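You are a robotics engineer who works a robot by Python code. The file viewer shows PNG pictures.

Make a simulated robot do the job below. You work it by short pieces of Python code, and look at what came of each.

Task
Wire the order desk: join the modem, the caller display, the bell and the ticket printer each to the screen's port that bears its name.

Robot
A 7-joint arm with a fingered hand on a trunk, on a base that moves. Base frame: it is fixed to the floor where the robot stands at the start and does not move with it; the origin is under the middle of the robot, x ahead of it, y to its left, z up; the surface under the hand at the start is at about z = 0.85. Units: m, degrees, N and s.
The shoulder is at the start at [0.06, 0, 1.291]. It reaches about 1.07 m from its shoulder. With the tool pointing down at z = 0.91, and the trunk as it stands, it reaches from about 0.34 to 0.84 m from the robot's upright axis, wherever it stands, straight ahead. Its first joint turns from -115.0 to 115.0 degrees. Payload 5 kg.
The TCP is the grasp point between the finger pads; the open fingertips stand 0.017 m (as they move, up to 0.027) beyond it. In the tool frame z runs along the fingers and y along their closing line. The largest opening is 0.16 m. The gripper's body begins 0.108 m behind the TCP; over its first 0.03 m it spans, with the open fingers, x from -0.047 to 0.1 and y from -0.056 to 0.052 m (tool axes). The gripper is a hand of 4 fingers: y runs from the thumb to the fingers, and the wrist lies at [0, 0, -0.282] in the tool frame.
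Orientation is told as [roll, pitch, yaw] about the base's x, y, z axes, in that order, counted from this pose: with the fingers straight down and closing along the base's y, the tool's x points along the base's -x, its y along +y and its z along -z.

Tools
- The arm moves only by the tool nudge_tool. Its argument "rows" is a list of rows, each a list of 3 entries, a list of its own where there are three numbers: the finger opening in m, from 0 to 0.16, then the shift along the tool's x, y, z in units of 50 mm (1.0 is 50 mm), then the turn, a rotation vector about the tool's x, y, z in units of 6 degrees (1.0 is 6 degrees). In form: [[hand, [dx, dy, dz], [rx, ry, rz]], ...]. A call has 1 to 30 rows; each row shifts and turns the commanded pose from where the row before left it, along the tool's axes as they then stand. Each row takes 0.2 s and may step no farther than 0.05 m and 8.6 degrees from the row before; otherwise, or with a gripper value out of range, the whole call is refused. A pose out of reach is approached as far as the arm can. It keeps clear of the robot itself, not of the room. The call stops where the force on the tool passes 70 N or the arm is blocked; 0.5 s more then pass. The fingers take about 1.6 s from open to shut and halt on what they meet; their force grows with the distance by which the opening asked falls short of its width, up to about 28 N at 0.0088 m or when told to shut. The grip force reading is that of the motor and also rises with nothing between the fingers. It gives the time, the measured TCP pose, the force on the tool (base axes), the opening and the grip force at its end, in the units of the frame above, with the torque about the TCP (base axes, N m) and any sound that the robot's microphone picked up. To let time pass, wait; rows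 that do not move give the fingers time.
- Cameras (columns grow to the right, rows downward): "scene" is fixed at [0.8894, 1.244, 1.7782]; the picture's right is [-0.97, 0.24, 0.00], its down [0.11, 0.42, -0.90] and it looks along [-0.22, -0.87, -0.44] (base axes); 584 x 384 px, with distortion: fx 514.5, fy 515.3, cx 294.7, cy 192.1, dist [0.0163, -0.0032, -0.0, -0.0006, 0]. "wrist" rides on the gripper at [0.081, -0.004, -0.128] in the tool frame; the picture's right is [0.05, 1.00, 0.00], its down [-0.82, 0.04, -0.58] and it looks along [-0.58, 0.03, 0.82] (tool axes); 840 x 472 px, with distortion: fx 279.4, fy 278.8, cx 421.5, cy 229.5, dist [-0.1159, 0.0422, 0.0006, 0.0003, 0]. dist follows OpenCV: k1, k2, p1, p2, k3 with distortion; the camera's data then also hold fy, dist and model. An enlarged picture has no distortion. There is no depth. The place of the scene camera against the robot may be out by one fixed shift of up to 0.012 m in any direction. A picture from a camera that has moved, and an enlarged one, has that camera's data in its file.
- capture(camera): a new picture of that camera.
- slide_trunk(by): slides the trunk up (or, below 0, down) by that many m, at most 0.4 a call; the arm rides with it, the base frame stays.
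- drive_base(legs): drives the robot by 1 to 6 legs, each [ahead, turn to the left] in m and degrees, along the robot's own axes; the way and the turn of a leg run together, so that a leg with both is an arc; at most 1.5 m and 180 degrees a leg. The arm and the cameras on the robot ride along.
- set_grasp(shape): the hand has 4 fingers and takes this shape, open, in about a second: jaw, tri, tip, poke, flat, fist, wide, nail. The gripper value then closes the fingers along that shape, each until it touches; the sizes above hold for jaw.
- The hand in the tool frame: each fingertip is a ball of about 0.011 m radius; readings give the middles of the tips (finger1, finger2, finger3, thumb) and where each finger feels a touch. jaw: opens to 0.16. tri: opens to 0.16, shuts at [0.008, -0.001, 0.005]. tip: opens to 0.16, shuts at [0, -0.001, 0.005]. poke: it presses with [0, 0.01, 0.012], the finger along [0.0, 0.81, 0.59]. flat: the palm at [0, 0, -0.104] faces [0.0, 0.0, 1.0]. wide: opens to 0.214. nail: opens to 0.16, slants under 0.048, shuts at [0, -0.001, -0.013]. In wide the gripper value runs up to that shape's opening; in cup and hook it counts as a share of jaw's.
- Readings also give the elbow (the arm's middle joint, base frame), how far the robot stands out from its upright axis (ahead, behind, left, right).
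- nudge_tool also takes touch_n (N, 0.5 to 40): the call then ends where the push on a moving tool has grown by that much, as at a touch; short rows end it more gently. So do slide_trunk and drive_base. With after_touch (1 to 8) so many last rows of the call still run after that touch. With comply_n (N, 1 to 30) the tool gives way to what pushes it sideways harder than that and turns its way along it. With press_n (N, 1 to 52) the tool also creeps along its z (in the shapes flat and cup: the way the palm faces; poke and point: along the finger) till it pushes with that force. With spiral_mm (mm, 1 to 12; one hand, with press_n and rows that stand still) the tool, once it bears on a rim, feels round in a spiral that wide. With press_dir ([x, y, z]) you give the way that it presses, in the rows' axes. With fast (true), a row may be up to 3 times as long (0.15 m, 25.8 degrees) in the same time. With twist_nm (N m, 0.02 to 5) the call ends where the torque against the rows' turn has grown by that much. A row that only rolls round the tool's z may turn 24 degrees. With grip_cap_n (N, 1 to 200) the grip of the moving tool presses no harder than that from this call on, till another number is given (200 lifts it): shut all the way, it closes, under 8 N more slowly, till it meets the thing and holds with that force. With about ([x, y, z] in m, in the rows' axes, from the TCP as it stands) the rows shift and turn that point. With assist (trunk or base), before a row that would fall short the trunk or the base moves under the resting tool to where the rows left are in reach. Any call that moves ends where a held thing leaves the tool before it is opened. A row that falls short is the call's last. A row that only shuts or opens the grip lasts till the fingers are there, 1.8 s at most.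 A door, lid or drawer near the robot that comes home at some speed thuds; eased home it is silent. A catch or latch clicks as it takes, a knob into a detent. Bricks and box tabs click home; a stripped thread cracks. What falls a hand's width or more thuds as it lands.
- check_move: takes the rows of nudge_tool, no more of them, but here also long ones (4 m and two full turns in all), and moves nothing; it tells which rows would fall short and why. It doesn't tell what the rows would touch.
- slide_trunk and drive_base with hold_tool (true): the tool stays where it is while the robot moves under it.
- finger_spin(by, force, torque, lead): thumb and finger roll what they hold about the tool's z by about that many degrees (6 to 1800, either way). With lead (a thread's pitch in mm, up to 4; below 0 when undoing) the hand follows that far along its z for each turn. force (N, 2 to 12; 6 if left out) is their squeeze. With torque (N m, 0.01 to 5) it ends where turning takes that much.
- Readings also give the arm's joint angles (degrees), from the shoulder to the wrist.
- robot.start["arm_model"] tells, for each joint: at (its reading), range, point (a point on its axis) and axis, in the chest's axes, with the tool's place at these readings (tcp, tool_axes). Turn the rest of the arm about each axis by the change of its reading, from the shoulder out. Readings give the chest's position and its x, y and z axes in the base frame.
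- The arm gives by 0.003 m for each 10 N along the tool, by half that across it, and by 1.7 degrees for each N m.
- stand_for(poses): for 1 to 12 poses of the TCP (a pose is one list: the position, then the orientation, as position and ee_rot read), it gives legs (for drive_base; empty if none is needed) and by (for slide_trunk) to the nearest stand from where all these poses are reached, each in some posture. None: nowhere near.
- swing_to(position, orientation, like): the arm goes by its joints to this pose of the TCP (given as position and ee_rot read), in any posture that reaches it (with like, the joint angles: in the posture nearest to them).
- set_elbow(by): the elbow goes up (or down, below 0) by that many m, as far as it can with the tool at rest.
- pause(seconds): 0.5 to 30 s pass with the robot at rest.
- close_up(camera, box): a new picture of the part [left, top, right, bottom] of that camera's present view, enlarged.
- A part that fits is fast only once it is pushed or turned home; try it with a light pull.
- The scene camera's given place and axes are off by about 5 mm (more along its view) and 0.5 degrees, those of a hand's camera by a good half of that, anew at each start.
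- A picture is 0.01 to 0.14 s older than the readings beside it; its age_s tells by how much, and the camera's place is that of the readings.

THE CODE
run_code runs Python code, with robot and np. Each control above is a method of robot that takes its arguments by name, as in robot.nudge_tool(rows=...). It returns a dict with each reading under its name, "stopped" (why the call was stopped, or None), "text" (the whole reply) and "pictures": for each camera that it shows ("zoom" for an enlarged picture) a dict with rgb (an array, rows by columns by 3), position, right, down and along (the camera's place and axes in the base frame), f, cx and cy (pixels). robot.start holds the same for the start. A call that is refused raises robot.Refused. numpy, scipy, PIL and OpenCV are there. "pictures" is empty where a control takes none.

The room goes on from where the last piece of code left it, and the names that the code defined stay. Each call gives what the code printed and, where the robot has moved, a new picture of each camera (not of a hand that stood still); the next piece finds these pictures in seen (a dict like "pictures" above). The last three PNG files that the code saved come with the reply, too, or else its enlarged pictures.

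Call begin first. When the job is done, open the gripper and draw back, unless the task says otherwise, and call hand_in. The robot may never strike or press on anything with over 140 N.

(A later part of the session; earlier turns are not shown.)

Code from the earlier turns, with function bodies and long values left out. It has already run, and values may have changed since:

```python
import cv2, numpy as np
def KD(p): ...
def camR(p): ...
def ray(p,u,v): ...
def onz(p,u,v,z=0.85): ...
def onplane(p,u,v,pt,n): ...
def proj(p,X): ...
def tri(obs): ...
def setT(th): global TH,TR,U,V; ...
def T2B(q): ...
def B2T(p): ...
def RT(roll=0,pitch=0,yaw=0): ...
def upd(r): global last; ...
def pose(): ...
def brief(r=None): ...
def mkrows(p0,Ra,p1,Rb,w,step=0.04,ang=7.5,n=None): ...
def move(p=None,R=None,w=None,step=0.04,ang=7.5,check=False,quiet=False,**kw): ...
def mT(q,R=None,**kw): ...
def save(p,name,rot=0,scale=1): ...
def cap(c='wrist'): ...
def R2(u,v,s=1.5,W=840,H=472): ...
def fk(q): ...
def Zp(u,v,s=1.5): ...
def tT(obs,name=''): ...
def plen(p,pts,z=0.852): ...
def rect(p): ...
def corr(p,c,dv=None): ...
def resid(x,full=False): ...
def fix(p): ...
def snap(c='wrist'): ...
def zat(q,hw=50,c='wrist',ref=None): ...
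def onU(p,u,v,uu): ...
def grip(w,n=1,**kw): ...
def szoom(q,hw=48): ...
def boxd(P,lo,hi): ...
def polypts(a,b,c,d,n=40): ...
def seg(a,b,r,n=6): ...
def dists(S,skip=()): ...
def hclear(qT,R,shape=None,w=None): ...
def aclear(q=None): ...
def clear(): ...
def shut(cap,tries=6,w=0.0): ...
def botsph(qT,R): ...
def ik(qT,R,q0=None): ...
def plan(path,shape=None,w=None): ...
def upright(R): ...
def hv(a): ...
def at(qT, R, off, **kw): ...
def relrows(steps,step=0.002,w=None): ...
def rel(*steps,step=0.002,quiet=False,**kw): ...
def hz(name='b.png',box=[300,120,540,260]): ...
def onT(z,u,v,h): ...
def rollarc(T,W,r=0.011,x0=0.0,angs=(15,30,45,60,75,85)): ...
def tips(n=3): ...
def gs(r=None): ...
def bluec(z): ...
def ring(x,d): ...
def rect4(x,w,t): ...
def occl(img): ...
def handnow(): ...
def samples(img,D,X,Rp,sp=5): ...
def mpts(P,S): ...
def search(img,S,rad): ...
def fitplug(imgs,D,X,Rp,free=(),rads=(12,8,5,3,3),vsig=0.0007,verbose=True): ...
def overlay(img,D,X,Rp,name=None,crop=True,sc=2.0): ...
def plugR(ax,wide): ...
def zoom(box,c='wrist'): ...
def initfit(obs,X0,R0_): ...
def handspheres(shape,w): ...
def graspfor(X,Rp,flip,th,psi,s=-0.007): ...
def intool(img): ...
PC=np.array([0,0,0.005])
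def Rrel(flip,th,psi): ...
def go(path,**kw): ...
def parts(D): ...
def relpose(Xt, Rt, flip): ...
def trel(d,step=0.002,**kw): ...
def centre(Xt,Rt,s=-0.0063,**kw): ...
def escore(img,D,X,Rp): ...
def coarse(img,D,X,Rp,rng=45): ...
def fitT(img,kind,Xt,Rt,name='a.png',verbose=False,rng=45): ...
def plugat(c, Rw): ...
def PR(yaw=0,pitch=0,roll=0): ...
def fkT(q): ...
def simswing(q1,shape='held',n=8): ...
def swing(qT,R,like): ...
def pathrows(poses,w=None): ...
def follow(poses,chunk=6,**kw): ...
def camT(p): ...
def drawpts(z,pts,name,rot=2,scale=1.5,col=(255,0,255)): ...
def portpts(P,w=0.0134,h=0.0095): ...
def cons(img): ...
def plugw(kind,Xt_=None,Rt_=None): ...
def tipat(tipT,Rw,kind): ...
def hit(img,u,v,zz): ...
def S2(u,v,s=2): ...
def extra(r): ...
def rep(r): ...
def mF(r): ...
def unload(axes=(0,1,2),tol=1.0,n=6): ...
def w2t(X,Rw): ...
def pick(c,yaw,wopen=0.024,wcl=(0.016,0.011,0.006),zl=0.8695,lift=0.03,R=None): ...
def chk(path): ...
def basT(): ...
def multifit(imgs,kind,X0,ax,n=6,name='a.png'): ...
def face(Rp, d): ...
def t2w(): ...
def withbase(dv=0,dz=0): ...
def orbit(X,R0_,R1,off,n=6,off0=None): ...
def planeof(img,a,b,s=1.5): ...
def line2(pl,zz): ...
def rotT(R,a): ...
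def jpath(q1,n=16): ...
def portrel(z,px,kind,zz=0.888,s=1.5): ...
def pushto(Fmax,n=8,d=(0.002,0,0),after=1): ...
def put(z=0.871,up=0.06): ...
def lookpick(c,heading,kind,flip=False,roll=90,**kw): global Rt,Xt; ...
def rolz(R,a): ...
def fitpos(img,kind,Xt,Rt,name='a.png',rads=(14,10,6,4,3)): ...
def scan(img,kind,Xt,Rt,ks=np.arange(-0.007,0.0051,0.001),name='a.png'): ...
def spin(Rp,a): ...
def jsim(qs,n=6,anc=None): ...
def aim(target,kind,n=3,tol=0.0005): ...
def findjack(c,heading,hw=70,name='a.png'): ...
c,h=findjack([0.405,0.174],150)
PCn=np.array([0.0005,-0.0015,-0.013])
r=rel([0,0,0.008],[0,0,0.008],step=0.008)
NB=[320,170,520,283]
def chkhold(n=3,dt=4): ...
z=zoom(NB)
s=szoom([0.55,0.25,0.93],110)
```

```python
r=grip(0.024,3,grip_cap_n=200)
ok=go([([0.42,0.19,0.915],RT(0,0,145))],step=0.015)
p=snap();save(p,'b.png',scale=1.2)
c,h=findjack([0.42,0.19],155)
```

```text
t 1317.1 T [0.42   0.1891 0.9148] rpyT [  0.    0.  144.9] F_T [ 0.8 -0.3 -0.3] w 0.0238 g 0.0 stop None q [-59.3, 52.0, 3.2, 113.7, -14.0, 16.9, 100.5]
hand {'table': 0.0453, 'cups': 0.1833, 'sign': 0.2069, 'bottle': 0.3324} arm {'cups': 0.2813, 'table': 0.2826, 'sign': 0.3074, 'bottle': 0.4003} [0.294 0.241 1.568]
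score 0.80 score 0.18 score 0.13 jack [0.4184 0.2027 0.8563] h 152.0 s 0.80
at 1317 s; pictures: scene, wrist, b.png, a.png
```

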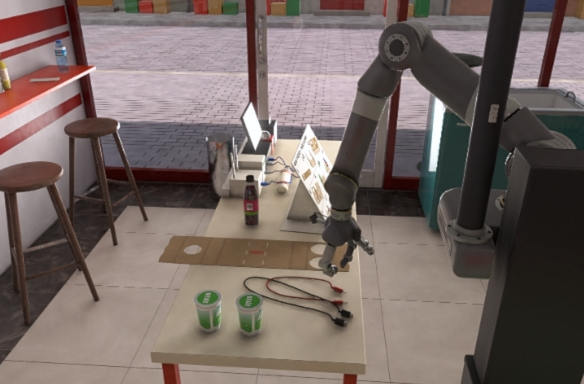

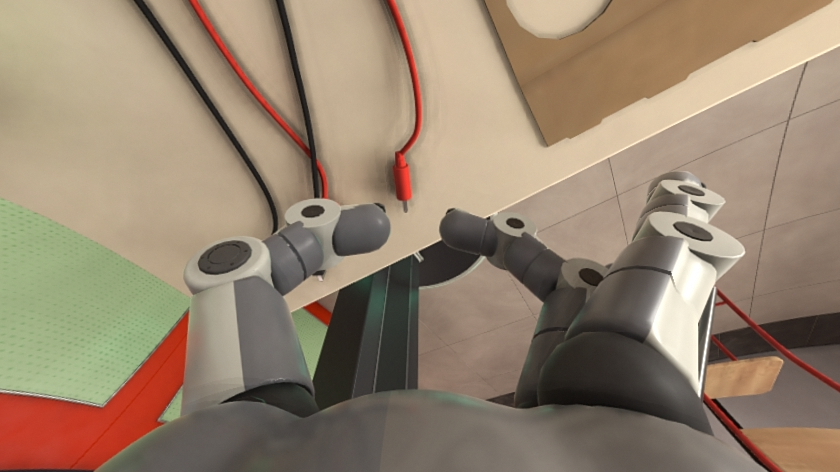

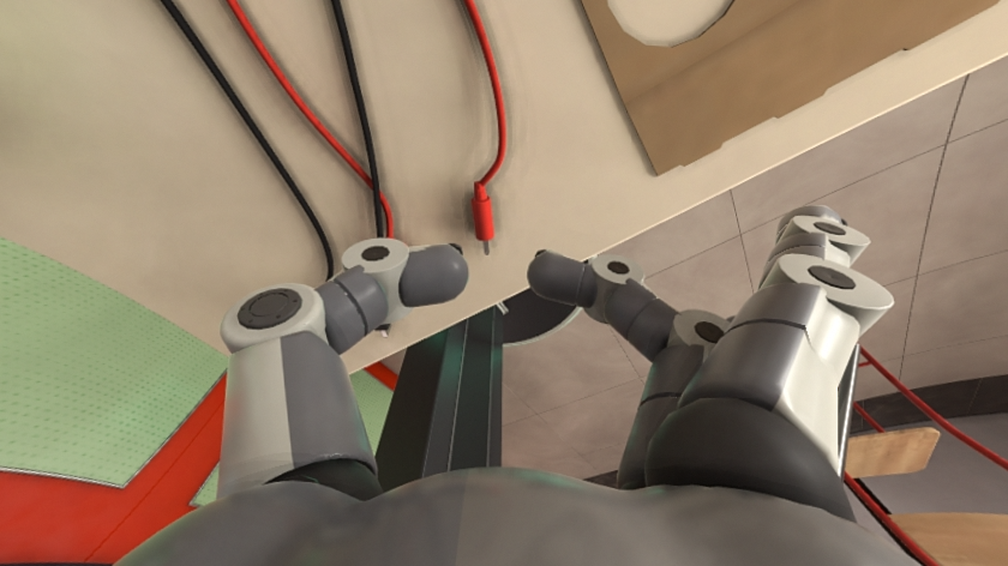

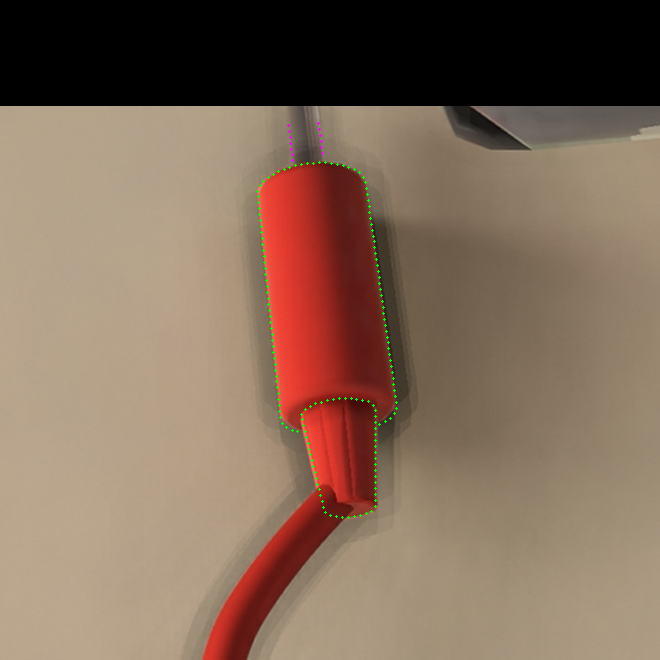

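```python
R=RT(0,0,h-14);off=TR.T@R@PCn
mT([c[0]-off[0],c[1]-off[1],0.866],R,w=0.022,step=0.008,quiet=True)
r=mT([c[0]-off[0],c[1]-off[1],0.8495],R,step=0.0015,touch_n=2.0)
r=grip(0.014,2)
ok=go([([0.398,0.185,0.8498],RT(0,0,133))],step=0.002,ang=3)
z=zoom(NB);save(z,'a.png',rot=2,scale=1.2)
```

```text
t 1321.8 T [0.4178 0.2003 0.8497] rpyT [  0.   -0.2 137.9] F_T [0.3 1.4 0.5] w 0.023 g 0.0 stop None q [-62.4, 61.1, 1.1, 109.9, -8.3, 10.6, 106.7]
t 1326.4 T [0.3988 0.1855 0.8499] rpyT [ -0.3   0.  133.5] F_T [0.3 0.1 1.3] w 0.0138 g 0.0 stop None q [-59.6, 60.6, 0.9, 111.8, -6.4, 8.7, 107.5]
hand {'table': -0.0108, 'cups': 0.1997, 'sign': 0.219, 'bottle': 0.3389} arm {'table': 0.2174, 'cups': 0.2581, 'sign': 0.2959, 'bottle': 0.3941} [0.317 0.227 1.517]
at 1327 s; pictures: scene, wrist, a.png
```

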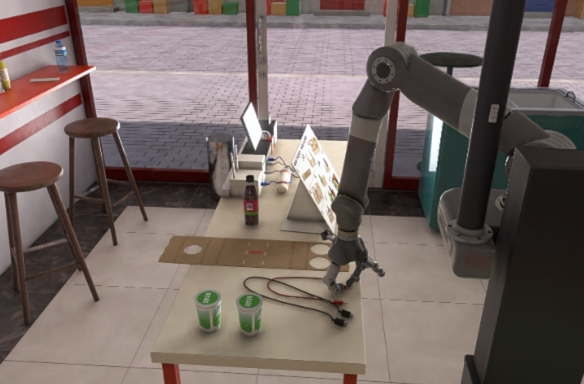

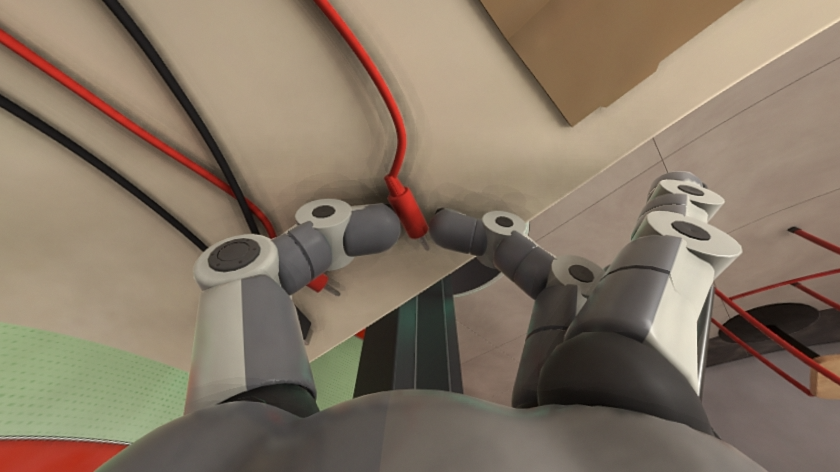

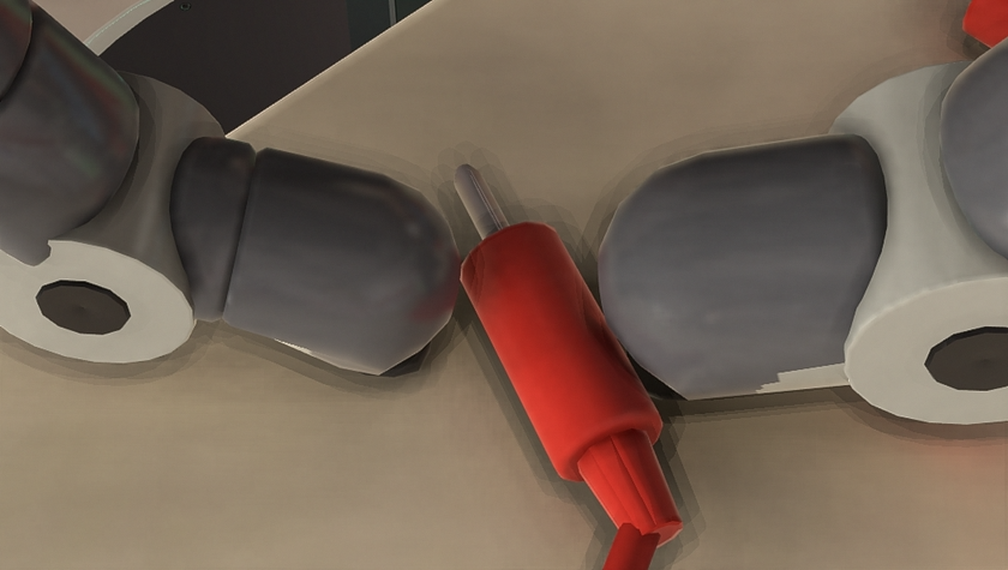

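```python
r=grip(0.018,2);trel([0.005,-0.001,0],step=0.002)
q=B2T(pose()[0]);go([(q,RT(0,0,138))],ang=3)
r=grip(0.018,3,press_n=5)
r=grip(0.0,8,press_n=5,grip_cap_n=4);brief(r)
r=rel([0,0,0.006],step=0.002)
z=zoom(NB);save(z,'a.png',rot=2,scale=1.2)
ok=go([([0.365,0.188,0.8525],RT(0,0,140)),([0.335,0.19,0.8525],RT(0,0,152)),([0.315,0.19,0.845],RT(0,0,164))],step=0.002,ang=2)
z=zoom(NB);save(z,'b.png',rot=2,scale=1.2)
s=szoom([0.45,0.22,0.85],90);save(s,'c.png',scale=1.5)
```

```text
t 1328.4 T [0.4024 0.1823 0.8497] rpyT [ -0.3   0.  133.5] F_T [ 0.5  0.3 -0.1] w 0.0162 g 0.1 stop None q [-59.4, 60.9, 1.0, 110.8, -6.6, 9.5, 107.1]
t 1329.1 T [0.4023 0.1823 0.8494] rpyT [ -0.1  -0.1 137.9] F_T [-0.7  0.1  0.8] w 0.0167 g 0.1 stop None q [-59.2, 60.9, 1.3, 110.8, -8.6, 9.7, 104.4]
    touch: [-, [0.0004, 0.0187, -0.0017], -, -]
hand {'table': -0.0108, 'cups': 0.1987, 'sign': 0.2064, 'bottle': 0.3348} arm {'table': 0.2167, 'cups': 0.2552, 'sign': 0.2912, 'bottle': 0.3887} [0.317 0.225 1.515]
t 1332.0 T [0.4014 0.1821 0.8482] rpyT [  0.4   0.2 137.4] F_T [-1.5 -1.8  7. ] w 0.0098 g 3.9 stop None q [-60.2, 61.1, 0.4, 110.8, -8.0, 9.3, 105.1]
    touch: [[0.0342, 0.1135, -0.0013], [-0.0022, 0.0051, -0.0089], -, [0.0013, -0.0127, -0.0045]]
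t 1333.1 T [0.4019 0.1813 0.8531] rpyT [  0.3   0.1 137.5] F_T [-2.4 -0.7  1.5] w 0.0086 g 4.1 stop None q [-59.7, 60.3, 0.7, 111.2, -8.1, 9.7, 104.7]
    touch: [[0.0317, 0.1106, 0.0028], [-0.0023, 0.005, -0.0098], -, [0.0019, -0.0077, -0.011]]
t 1337.4 T [0.3645 0.1908 0.852 ] rpyT [ -0.5  -0.1 140.3] F_T [ 1.1 -0.6  0.4] w 0.005 g 4.3 stop None q [-57.1, 59.4, 1.2, 116.9, -8.6, 4.5, 102.6]
    touch: [-, [-0.0012, 0.0042, -0.0042], -, [-0.0017, -0.0077, -0.0043]]
hand {'table': -0.0108, 'sign': 0.2276, 'cups': 0.2377, 'bottle': 0.367} arm {'table': 0.2195, 'cups': 0.2857, 'sign': 0.3123, 'bottle': 0.4188} [0.306 0.216 1.524]
t 1340.8 T [0.3363 0.1883 0.8524] rpyT [ -0.3   0.1 151.7] F_T [ 0.8 -0.3 -0.2] w 0.0049 g 4.3 stop None q [-55.6, 58.9, 0.4, 120.8, -13.4, 0.3, 96.3]
    touch: [-, [-0.0013, 0.0051, -0.0035], -, [-0.0006, -0.0069, -0.0043]]
hand {'table': 0.0024, 'sign': 0.2207, 'cups': 0.2516, 'bottle': 0.3895} arm {'table': 0.2203, 'cups': 0.31, 'sign': 0.3266, 'bottle': 0.4403} [0.299 0.209 1.527]
t 1343.5 T [0.3143 0.1893 0.845 ] rpyT [  0.3   0.  163.9] F_T [-0.2  0.3  0. ] w 0.0049 g 4.2 stop None q [-56.2, 59.8, -1.4, 122.8, -18.3, -3.3, 90.3]
    touch: [-, [-0.0019, 0.0034, -0.0037], -, [-0.002, -0.007, -0.0036]]
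hand {'table': 0.0244, 'sign': 0.2152, 'cups': 0.2549, 'bottle': 0.4141} arm {'table': 0.2154, 'cups': 0.3222, 'sign': 0.3364, 'bottle': 0.4552} [0.303 0.209 1.522]
at 1344 s; pictures: scene, wrist, a.png, b.png, c.png
```

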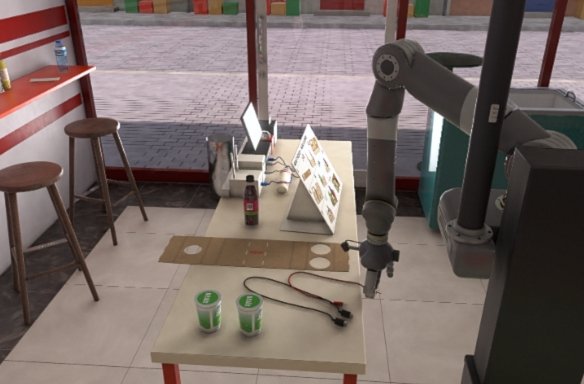

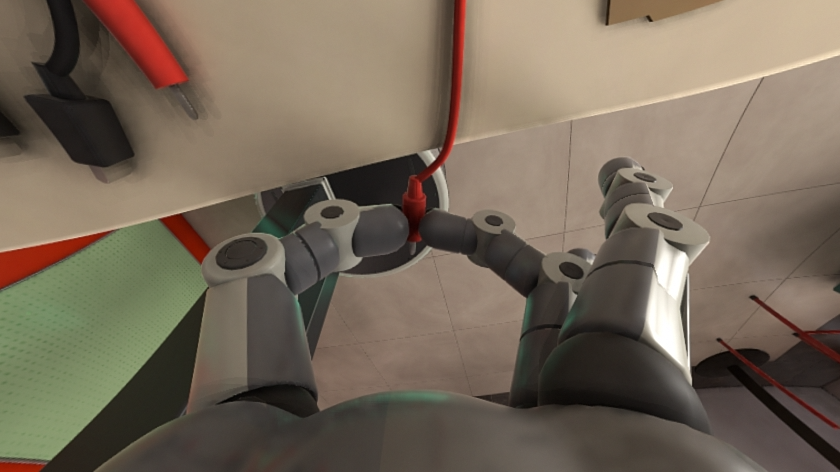

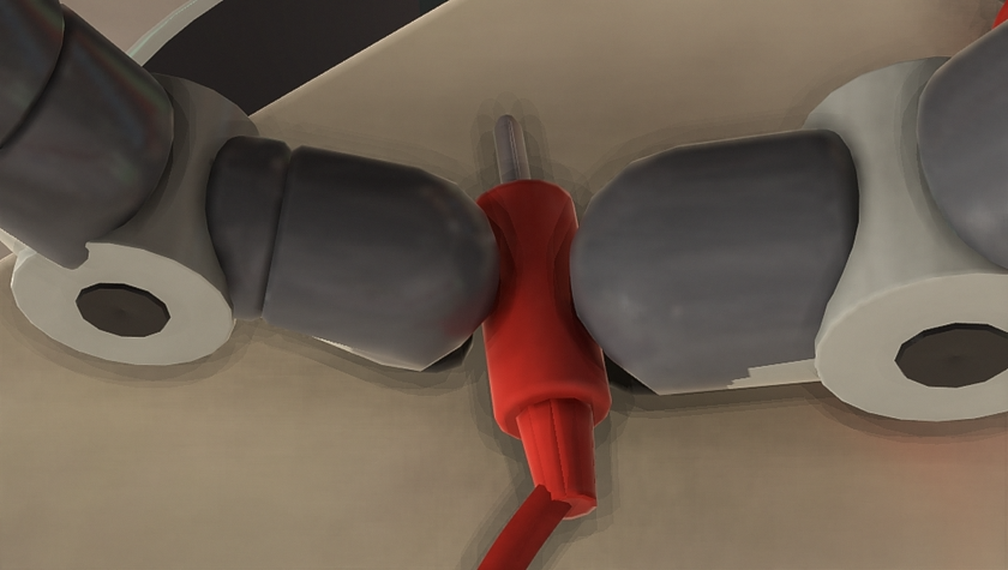

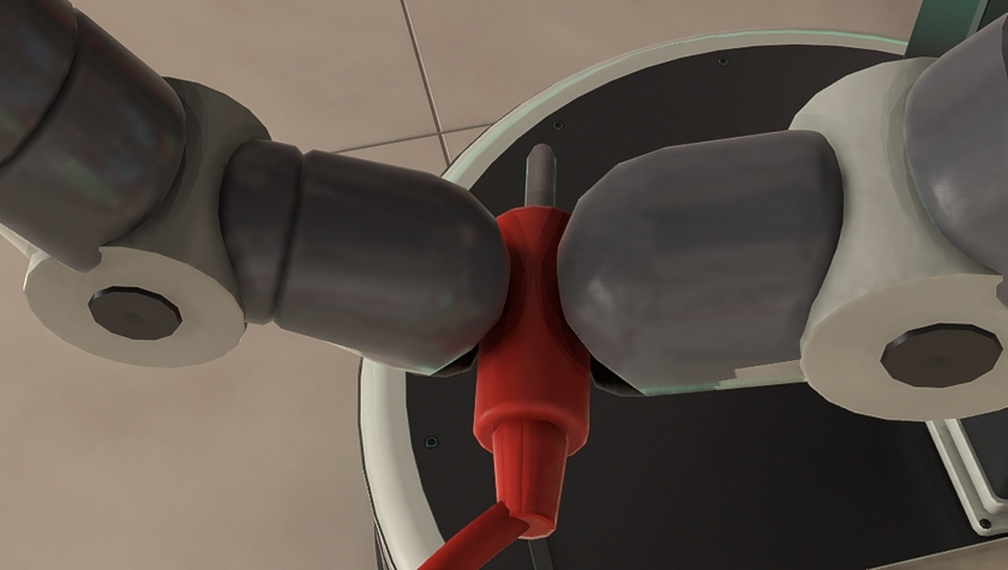

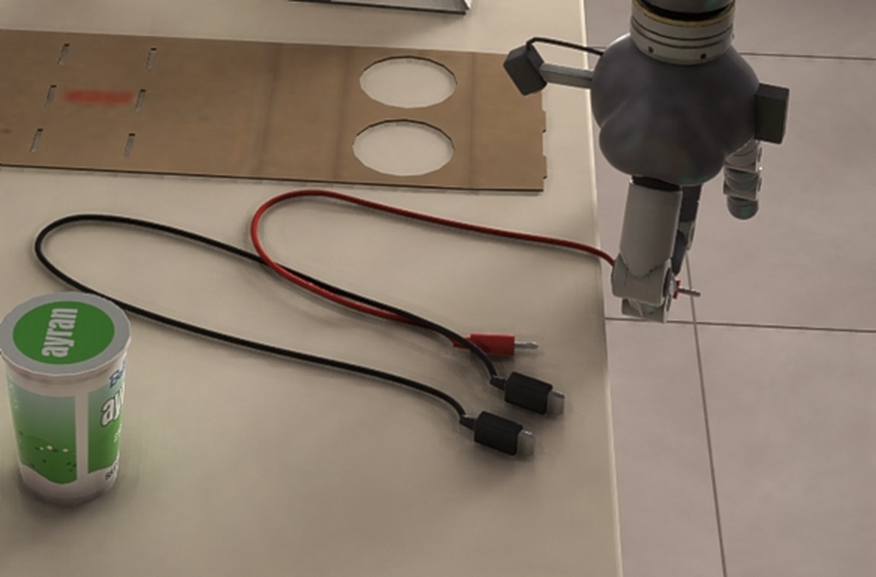

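```python
ok=go([([0.318,0.187,0.825],RT(0,15,166)),([0.324,0.184,0.80],RT(0,32,168))],step=0.002,ang=2)
for w_ in (0.007,0.010,0.014,0.02,0.034): r=grip(w_,2,grip_cap_n=200)
upd(robot.pause(seconds=2))
s=szoom([0.45,0.22,0.85],90);save(s,'c.png',scale=1.5)
rel([-0.04,0,0.015],step=0.005)
upd(robot.pause(seconds=3))
z1=zat([0.345,0.18,0.785],hw=75);save(z1,'a.png',scale=1.2)
s=szoom([0.45,0.22,0.85],90);save(s,'b.png',scale=1.5)
```

```text
t 1346.1 T [0.3188 0.1885 0.8245] rpyT [  0.   14.8 166.3] F_T [ 0.1 -0.8  0.3] w 0.0049 g 4.0 stop None q [-54.3, 65.1, -3.9, 128.3, -11.9, -33.1, 93.4]
    touch: [-, [-0.0029, 0.0053, -0.0027], -, [-0.0034, -0.0067, -0.0029]]
hand {'table': 0.0207, 'sign': 0.2122, 'cups': 0.279, 'bottle': 0.4306} arm {'table': 0.2052, 'cups': 0.3672, 'sign': 0.3727, 'bottle': 0.511} [0.306 0.19  1.489]
t 1349.1 T [0.3229 0.1831 0.8015] rpyT [  0.2  31.8 167.8] F_T [-0.6  0.5 -0.2] w 0.0049 g 4.2 stop None q [-45.3, 76.2, -2.9, 128.4, -6.8, -64.3, 93.4]
    touch: [-, [-0.0018, 0.0053, -0.0025], -, [-0.0017, -0.0071, -0.0028]]
hand {'table': 0.0168, 'sign': 0.2099, 'cups': 0.3154, 'bottle': 0.4292} arm {'table': 0.1952, 'sign': 0.4005, 'cups': 0.4188, 'bottle': 0.5241} [0.28  0.135 1.413]
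t 1358.7 T [0.2847 0.1837 0.8149] rpyT [  0.2  31.8 167.8] F_T [-0.7  0.7 -0.3] w 0.0326 g 0.0 stop None q [-42.1, 75.8, -5.5, 132.6, -9.1, -68.9, 93.3]
at 1362 s; pictures: scene, wrist, c.png, a.png, b.png
```

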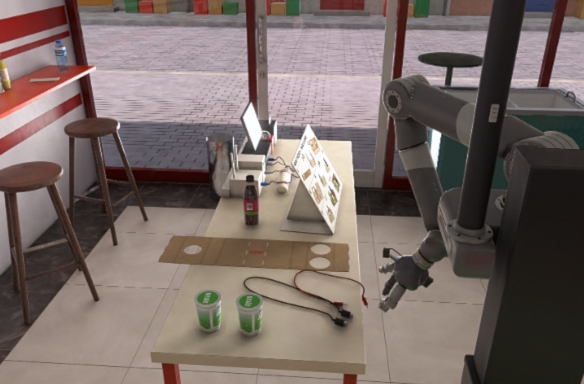

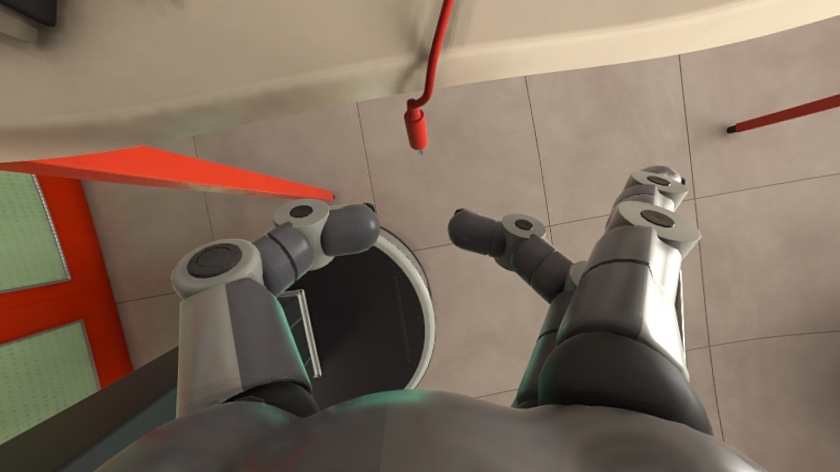

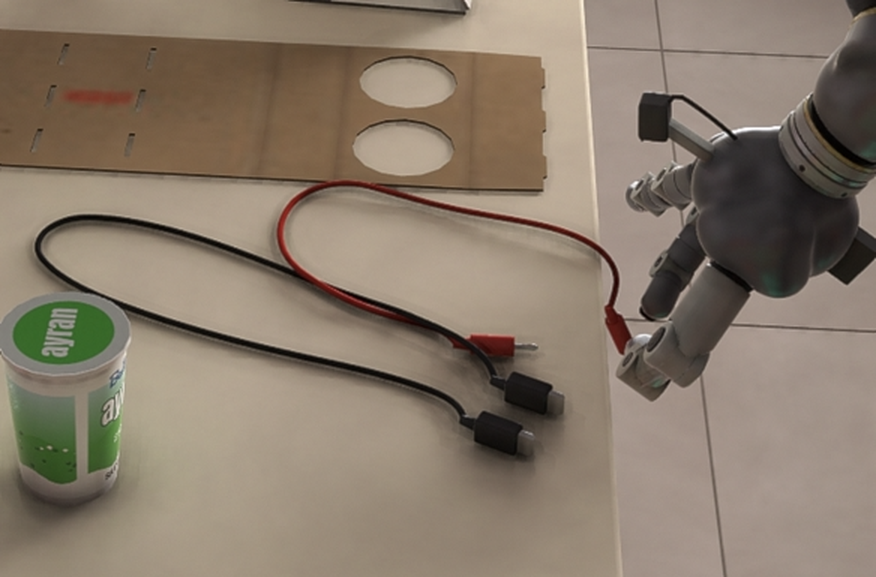

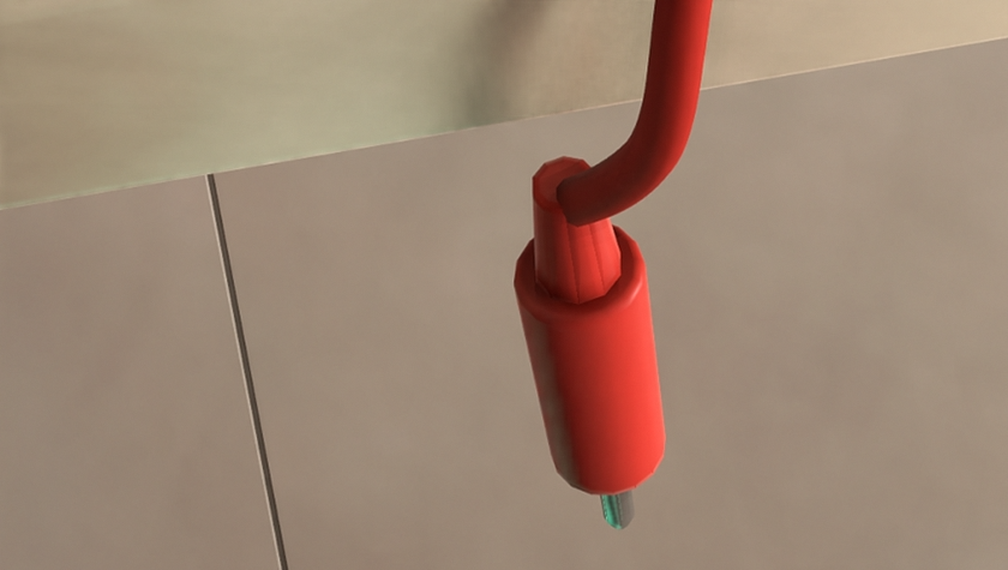

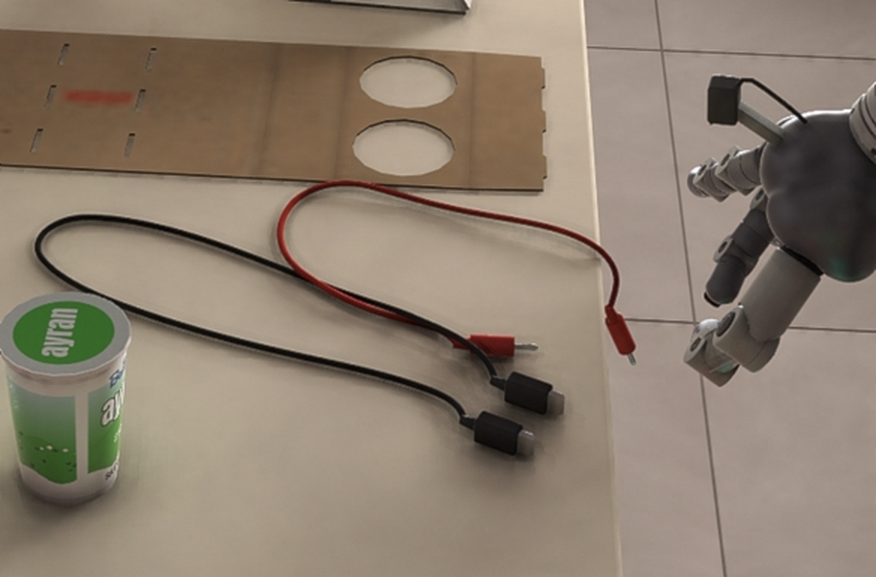

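```python
r=upd(robot.set_grasp(shape='tip'));r=grip(0.026,3)
go([([0.26,0.12,0.81],RT(0,45,195))],step=0.012,ang=5)
z2=zat([0.342,0.18,0.79],hw=55)
X1,R1=multifit([z1,z2],'jack',T2B([0.342,0.18,0.79]),T2B([-0.3,-0.1,-1]),n=2,name='a.png')
def jackR(ax,d):  # plug frame with z facing direction d (T)
    ax=B2T(ax);zz=np.array(d,float);zz-=ax*(zz@ax);zz/=np.linalg.norm(zz);return TR@np.c_[ax,np.cross(zz,ax),zz]
for az in (180,195,210,225,240):
    for th in (5,12):
        Rp=jackR(R1[:,0],[np.cos(np.radians(az)),np.sin(np.radians(az)),0]);q,R=graspfor(X1,Rp,True,th,8,s=-0.006)
        print(az,th,q.round(3),B2T(R[:,2]).round(2),list(hclear(q,R,'tip',0.02).items())[:2])
```

```text
t 1368.6 T [0.26   0.1215 0.811 ] rpyT [  -0.3   45.1 -165. ] F_T [ 0.1 -0.7 -1.5] w 0.025 g 0.0 stop None q [-32.6, 81.7, -18.7, 112.9, -50.8, -78.6, 102.1]
hand {'table': 0.038, 'sign': 0.1741, 'cups': 0.4067, 'bottle': 0.4169} arm {'table': 0.2658, 'sign': 0.3788, 'bottle': 0.552, 'cups': 0.5538} [0.204 0.076 1.38 ]
0.45 [0.3372 0.177  0.794 ] [-0.42 -0.07 -0.91] [ 0.85 -0.39 -0.36]
0.45 [0.3372 0.177  0.7941] [-0.42 -0.07 -0.91] [-0.33 -0.92  0.23]
180 5 [0.335 0.177 0.802] [ 0.87  0.03 -0.49] [('table', -0.0079), ('sign', 0.2665)]
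180 12 [0.336 0.177 0.802] [ 0.8   0.04 -0.59] [('table', -0.0108), ('sign', 0.2635)]
195 5 [0.336 0.176 0.802] [ 0.81  0.32 -0.49] [('table', 0.0149), ('sign', 0.2445)]
195 12 [0.336 0.176 0.802] [ 0.74  0.32 -0.59] [('table', 0.0117), ('sign', 0.2416)]
210 5 [0.336 0.175 0.802] [ 0.69  0.57 -0.45] [('table', 0.012), ('sign', 0.2283)]
210 12 [0.337 0.175 0.802] [ 0.62  0.56 -0.55] [('table', 0.009), ('sign', 0.2256)]
225 5 [0.337 0.174 0.801] [ 0.51  0.77 -0.38] [('table', 0.0064), ('sign', 0.1926)]
225 12 [0.338 0.174 0.802] [ 0.44  0.76 -0.48] [('table', -0.0006), ('sign', 0.1878)]
240 5 [0.338 0.173 0.801] [ 0.31  0.9  -0.3 ] [('table', 0.001), ('sign', 0.1492)]
240 12 [0.339 0.173 0.801] [ 0.24  0.89 -0.4 ] [('table', -0.0102), ('sign', 0.1399)]
at 1369 s; pictures: scene, wrist, a.png
```

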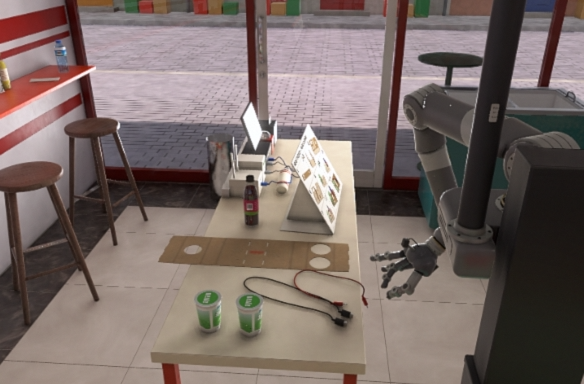

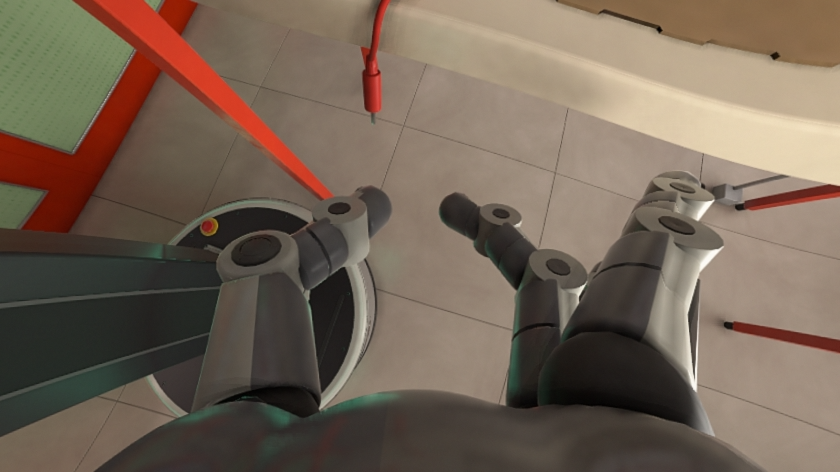

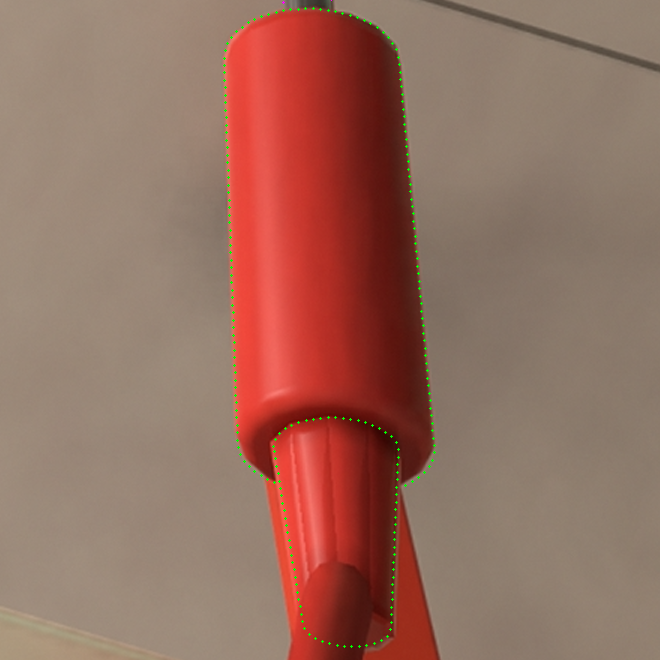

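```python
def jaz(ax,az): return jackR(ax,[np.cos(np.radians(az)),np.sin(np.radians(az)),0])
XA,RA=X1,jaz(R1[:,0],203)
q,R=graspfor(XA,RA,True,12,8,s=-0.006);qb=q-TR.T@R[:,2]*0.045
pc=[0.225,0.11,0.83];R0_=RT(0,50,205)
path=[(pc,R0_)]+[(pc,rolz(R0_,-a)) for a in (60,120,180)]+[(qb,R)]
plan(path+[(q,R)],w=0.026)
ok=go(path,step=0.012,ang=8)
z3=zat(B2T(XA),hw=70)
X3,R3=multifit([z2,z3],'jack',XA,RA[:,0],n=2,name='a.png')
```

```text
[0.225 0.11  0.83 ] err 0.0 [-29.  83. -23. 107. -62. -87. 106.] H {'table': 0.0608, 'sign': 0.1853, 'bottle': 0.4328, 'cups': 0.4351} A {'table': 0.3001, 'sign': 0.3936, 'bottle': 0.5705, 'cups': 0.5901}
[0.225 0.11  0.83 ] err 0.0 [-36.  86. -30. 107. -52. -97.  51.] H {'table': 0.0549, 'sign': 0.2151, 'cups': 0.383, 'bottle': 0.4325} A {'table': 0.3, 'sign': 0.3935, 'bottle': 0.5439, 'cups': 0.5533}
[0.225 0.11  0.83 ] err 0.0 [ -44.   91.  -37.  107.  -40. -110.   -2.] H {'table': 0.086, 'sign': 0.2982, 'cups': 0.386, 'bottle': 0.5137} A {'table': 0.3001, 'sign': 0.3772, 'cups': 0.4962, 'bottle': 0.5188}
[0.225 0.11  0.83 ] err 0.0 [ -52.   98.  -44.  107.  -24. -124.  -50.] H {'table': 0.1029, 'sign': 0.2573, 'cups': 0.442, 'bottle': 0.5072} A {'table': 0.2892, 'sign': 0.3602, 'cups': 0.4368, 'bottle': 0.4995}
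[0.306 0.155 0.828] err 0.0 [ -57.   95.  -37.  103.  -30. -119.  -34.] H {'table': 0.0241, 'sign': 0.2276, 'cups': 0.3503, 'bottle': 0.4512} A {'table': 0.2158, 'sign': 0.3163, 'cups': 0.4229, 'bottle': 0.4723}
[0.336 0.175 0.802] err 0.0 [ -60.   97.  -34.  101.  -27. -115.  -34.] H {'table': 0.0113, 'sign': 0.2306, 'cups': 0.3175, 'bottle': 0.4355} A {'table': 0.1765, 'sign': 0.2911, 'cups': 0.3932, 'bottle': 0.4632}
t 1369.8 T [0.2248 0.11   0.8293] rpyT [  -0.1   50.1 -154.9] F_T [-1.  -0.3  0.5] w 0.025 g 0.1 stop None q [-28.7, 81.8, -23.4, 107.4, -62.9, -87.1, 106.1]
hand {'table': 0.0608, 'sign': 0.1853, 'bottle': 0.4328, 'cups': 0.435} arm {'table': 0.3004, 'sign': 0.3932, 'bottle': 0.5712, 'cups': 0.5914} [0.178 0.062 1.373]
t 1372.0 T [0.2243 0.1075 0.8288] rpyT [ 46.3  22.2 -85.1] F_T [ 0.1 -0.4 -0.2] w 0.025 g 0.0 stop None q [-34.6, 83.8, -28.9, 108.3, -54.8, -95.7, 49.6]
hand {'table': 0.0555, 'sign': 0.2141, 'cups': 0.3851, 'bottle': 0.4327} arm {'table': 0.3011, 'sign': 0.3944, 'bottle': 0.5496, 'cups': 0.5618} [0.21  0.079 1.354]
t 1374.6 T [0.2257 0.1107 0.8318] rpyT [ 45.8 -22.4 -44.6] F_T [ 0.5 -0.8 -0.9] w 0.025 g 0.0 stop None q [-41.8, 87.7, -35.1, 108.9, -44.6, -105.9, -4.1]
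hand {'table': 0.0861, 'sign': 0.298, 'cups': 0.3849, 'bottle': 0.5133} arm {'table': 0.3007, 'sign': 0.3836, 'cups': 0.5123, 'bottle': 0.5255} [0.247 0.105 1.33 ]
t 1377.1 T [0.2256 0.1093 0.8293] rpyT [ -0.1 -49.9  24.9] F_T [-0.  -0.5 -0.2] w 0.025 g 0.1 stop None q [-48.3, 92.3, -41.1, 109.4, -32.8, -117.6, -56.1]
hand {'table': 0.1025, 'sign': 0.2568, 'cups': 0.4412, 'bottle': 0.5068} arm {'table': 0.2951, 'sign': 0.3632, 'cups': 0.4595, 'bottle': 0.5034} [0.279 0.132 1.295]
t 1379.2 T [0.305  0.1557 0.8288] rpyT [ 25.4 -51.    2.3] F_T [-0.5 -0.3  0.2] w 0.025 g 0.0 stop None q [-52.1, 89.4, -33.7, 105.9, -39.6, -111.9, -39.8]
hand {'table': 0.0247, 'sign': 0.2289, 'cups': 0.3507, 'bottle': 0.4523} arm {'table': 0.2149, 'sign': 0.3156, 'cups': 0.446, 'bottle': 0.4757} [0.301 0.153 1.312]
0.76 [0.3352 0.1746 0.7968] [-0.39 -0.05 -0.92] [ 0.13 -0.99  0.  ]
0.76 [0.3352 0.1746 0.7968] [-0.39 -0.05 -0.92] [ 0.91  0.11 -0.39]
at 1379 s; pictures: scene, wrist, a.png
```

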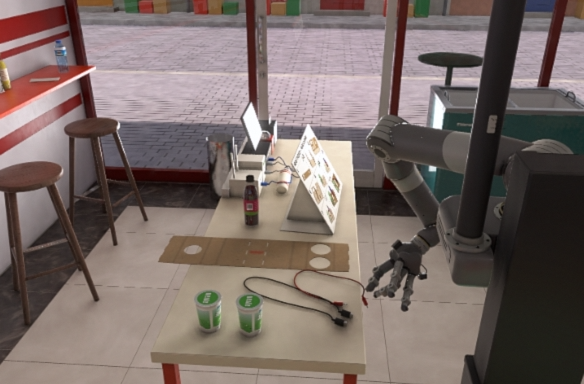

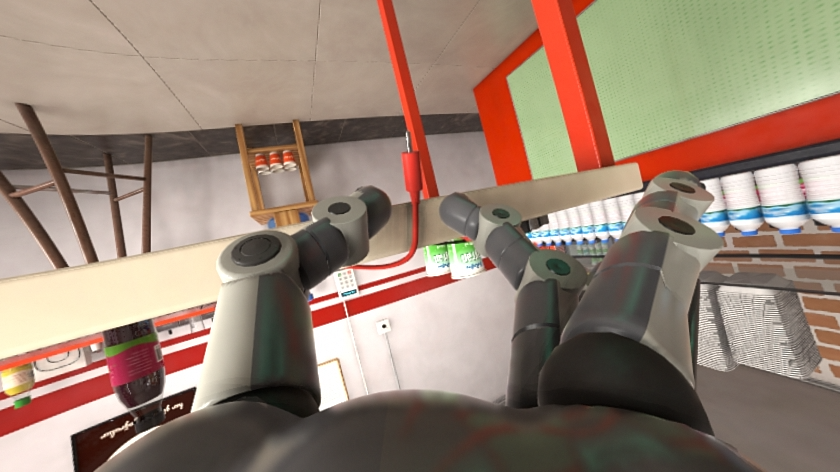

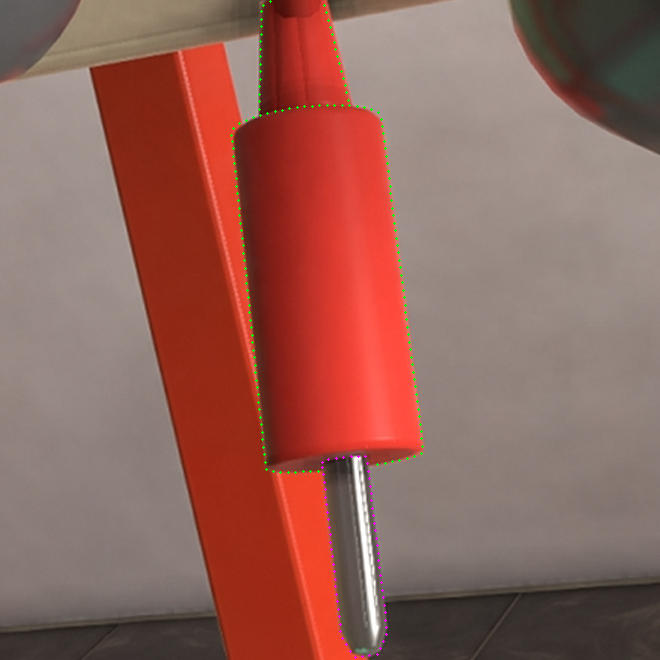

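```python
RA=jaz(R3[:,0],203);XA=X3
q,R=graspfor(XA,RA,True,12,8,s=-0.006)
go([(q,R)],step=0.004,touch_n=2,w=0.022)
FB=[335,125,505,231]
z=zoom(FB);Xt,Rt=fitpos(z,'jack',*w2t(XA,RA),name='a.png');relpose(Xt,Rt,True)
res=scan(z,'jack',Xt,Rt,ks=np.arange(-0.003,0.0031,0.001))
print((Rt.T@(PC-w2t(XA,RA)[0])*1000).round(1))
s=szoom(B2T(XA),20);save(s,'b.png',scale=1.5)
```

```text
t 1381.8 T [0.3329 0.1718 0.804 ] rpyT [ 26.5 -52.6   1. ] F_T [0.3 0.5 0.6] w 0.0216 g 0.1 stop None q [-52.9, 91.8, -30.0, 102.8, -37.8, -109.4, -40.5]
hand {'table': 0.0145, 'sign': 0.2308, 'cups': 0.3219, 'bottle': 0.4384} arm {'table': 0.1797, 'sign': 0.2924, 'cups': 0.4227, 'bottle': 0.4648} [0.304 0.159 1.294]
score 0.90 pinch in plug mm [-3.5  0.7  1.8] theta 12.0 psi 8.0 roll 0.2
-3: 0.80 [-4.1  0.7 -1.1] | -2: 0.85 [-3.9  0.7 -0.1] | -1: 0.89 [-3.7  0.7  0.9] | 0: 0.90 [-3.5  0.7  1.8] | 1: 0.87 [-3.2  0.7  2.8] | 2: 0.79 [-3.   0.8  3.8] | 3: 0.68 [-2.8  0.8  4.8] | 
[-4.6  0.5  0.9]
at 1382 s; pictures: scene, wrist, a.png, b.png
```

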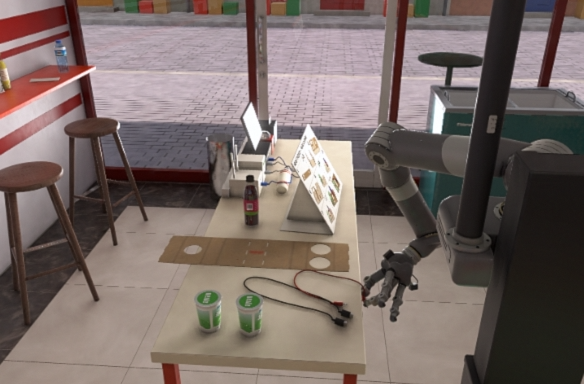

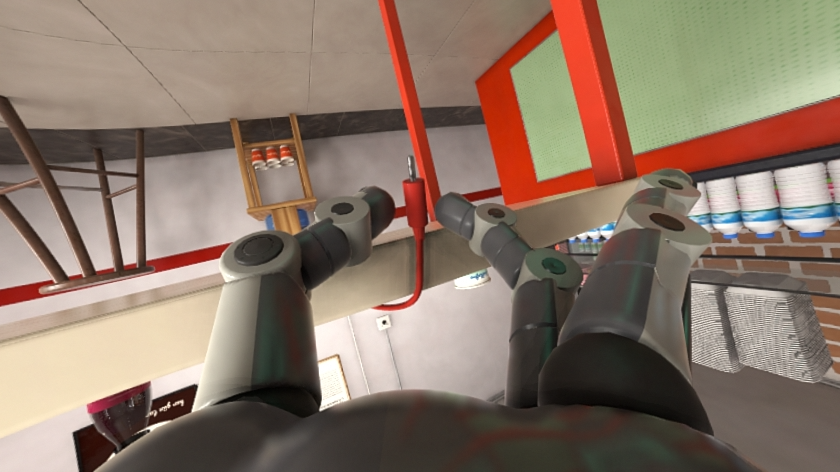

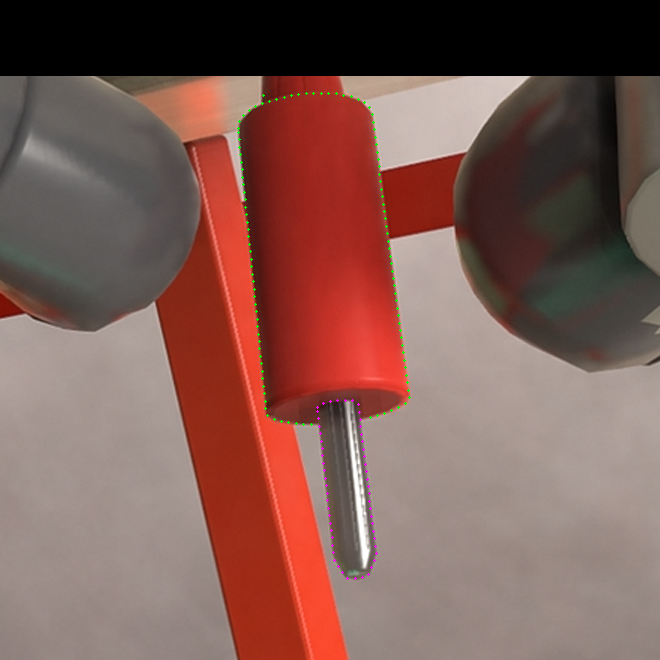

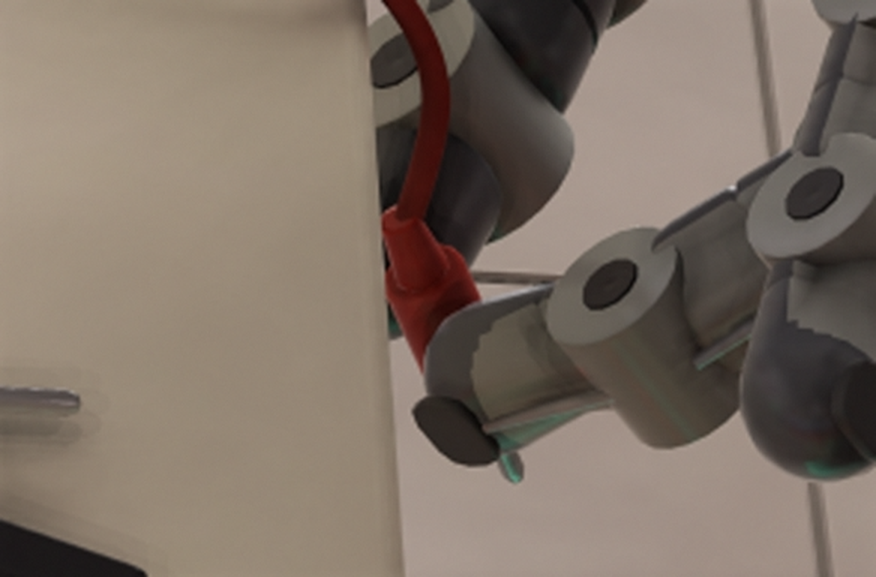

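```python
Xt=centre(Xt+Rt[:,2]*0.0003,Rt,s=-0.0065,step=0.001)
z=zoom(FB);Xt,Rt=fitpos(z,'jack',Xt,Rt,name='a.png');relpose(Xt,Rt,True)
d=Rt.T@(PC-Xt)
if abs(d[2])>0.001 or abs(d[0]+0.0065)>0.0012:
    Xt=centre(Xt,Rt,s=-0.0065,step=0.001);z=zoom(FB);Xt,Rt=fitpos(z,'jack',Xt,Rt,name='a.png');relpose(Xt,Rt,True)
for w_ in (0.017,0.013,0.009,0.004): r=grip(w_,2)
brief(r)
z=zoom(FB);Xt,Rt=fitT(z,'jack',Xt,Rt,name='b.png');relpose(Xt,Rt,True)
```

```text
t 1382.7 T [0.3345 0.1732 0.8061] rpyT [ 26.5 -52.6   1. ] F_T [-0.4  0.7  0.2] w 0.0216 g 0.1 stop None q [-53.2, 91.4, -29.9, 103.3, -37.7, -109.3, -40.5]
score 0.90 pinch in plug mm [-6.7  0.  -0.3] theta 12.0 psi 8.0 roll 0.2
t 1386.8 T [0.3344 0.1732 0.8059] rpyT [ 26.6 -52.6   1. ] F_T [ 0.1  0.1 -0.6] w 0.0102 g 19.6 stop None q [-53.2, 91.4, -29.9, 103.2, -37.7, -109.3, -40.5]
    touch: [-, [-0.0002, 0.0047, 0.003], -, [0.0001, -0.0072, 0.0017]]
score 0.78 pinch in plug mm [-7.1 -1.  -1.9] theta 12.0 psi 3.4 roll -5.3
at 1387 s; pictures: scene, wrist, a.png, b.png
```

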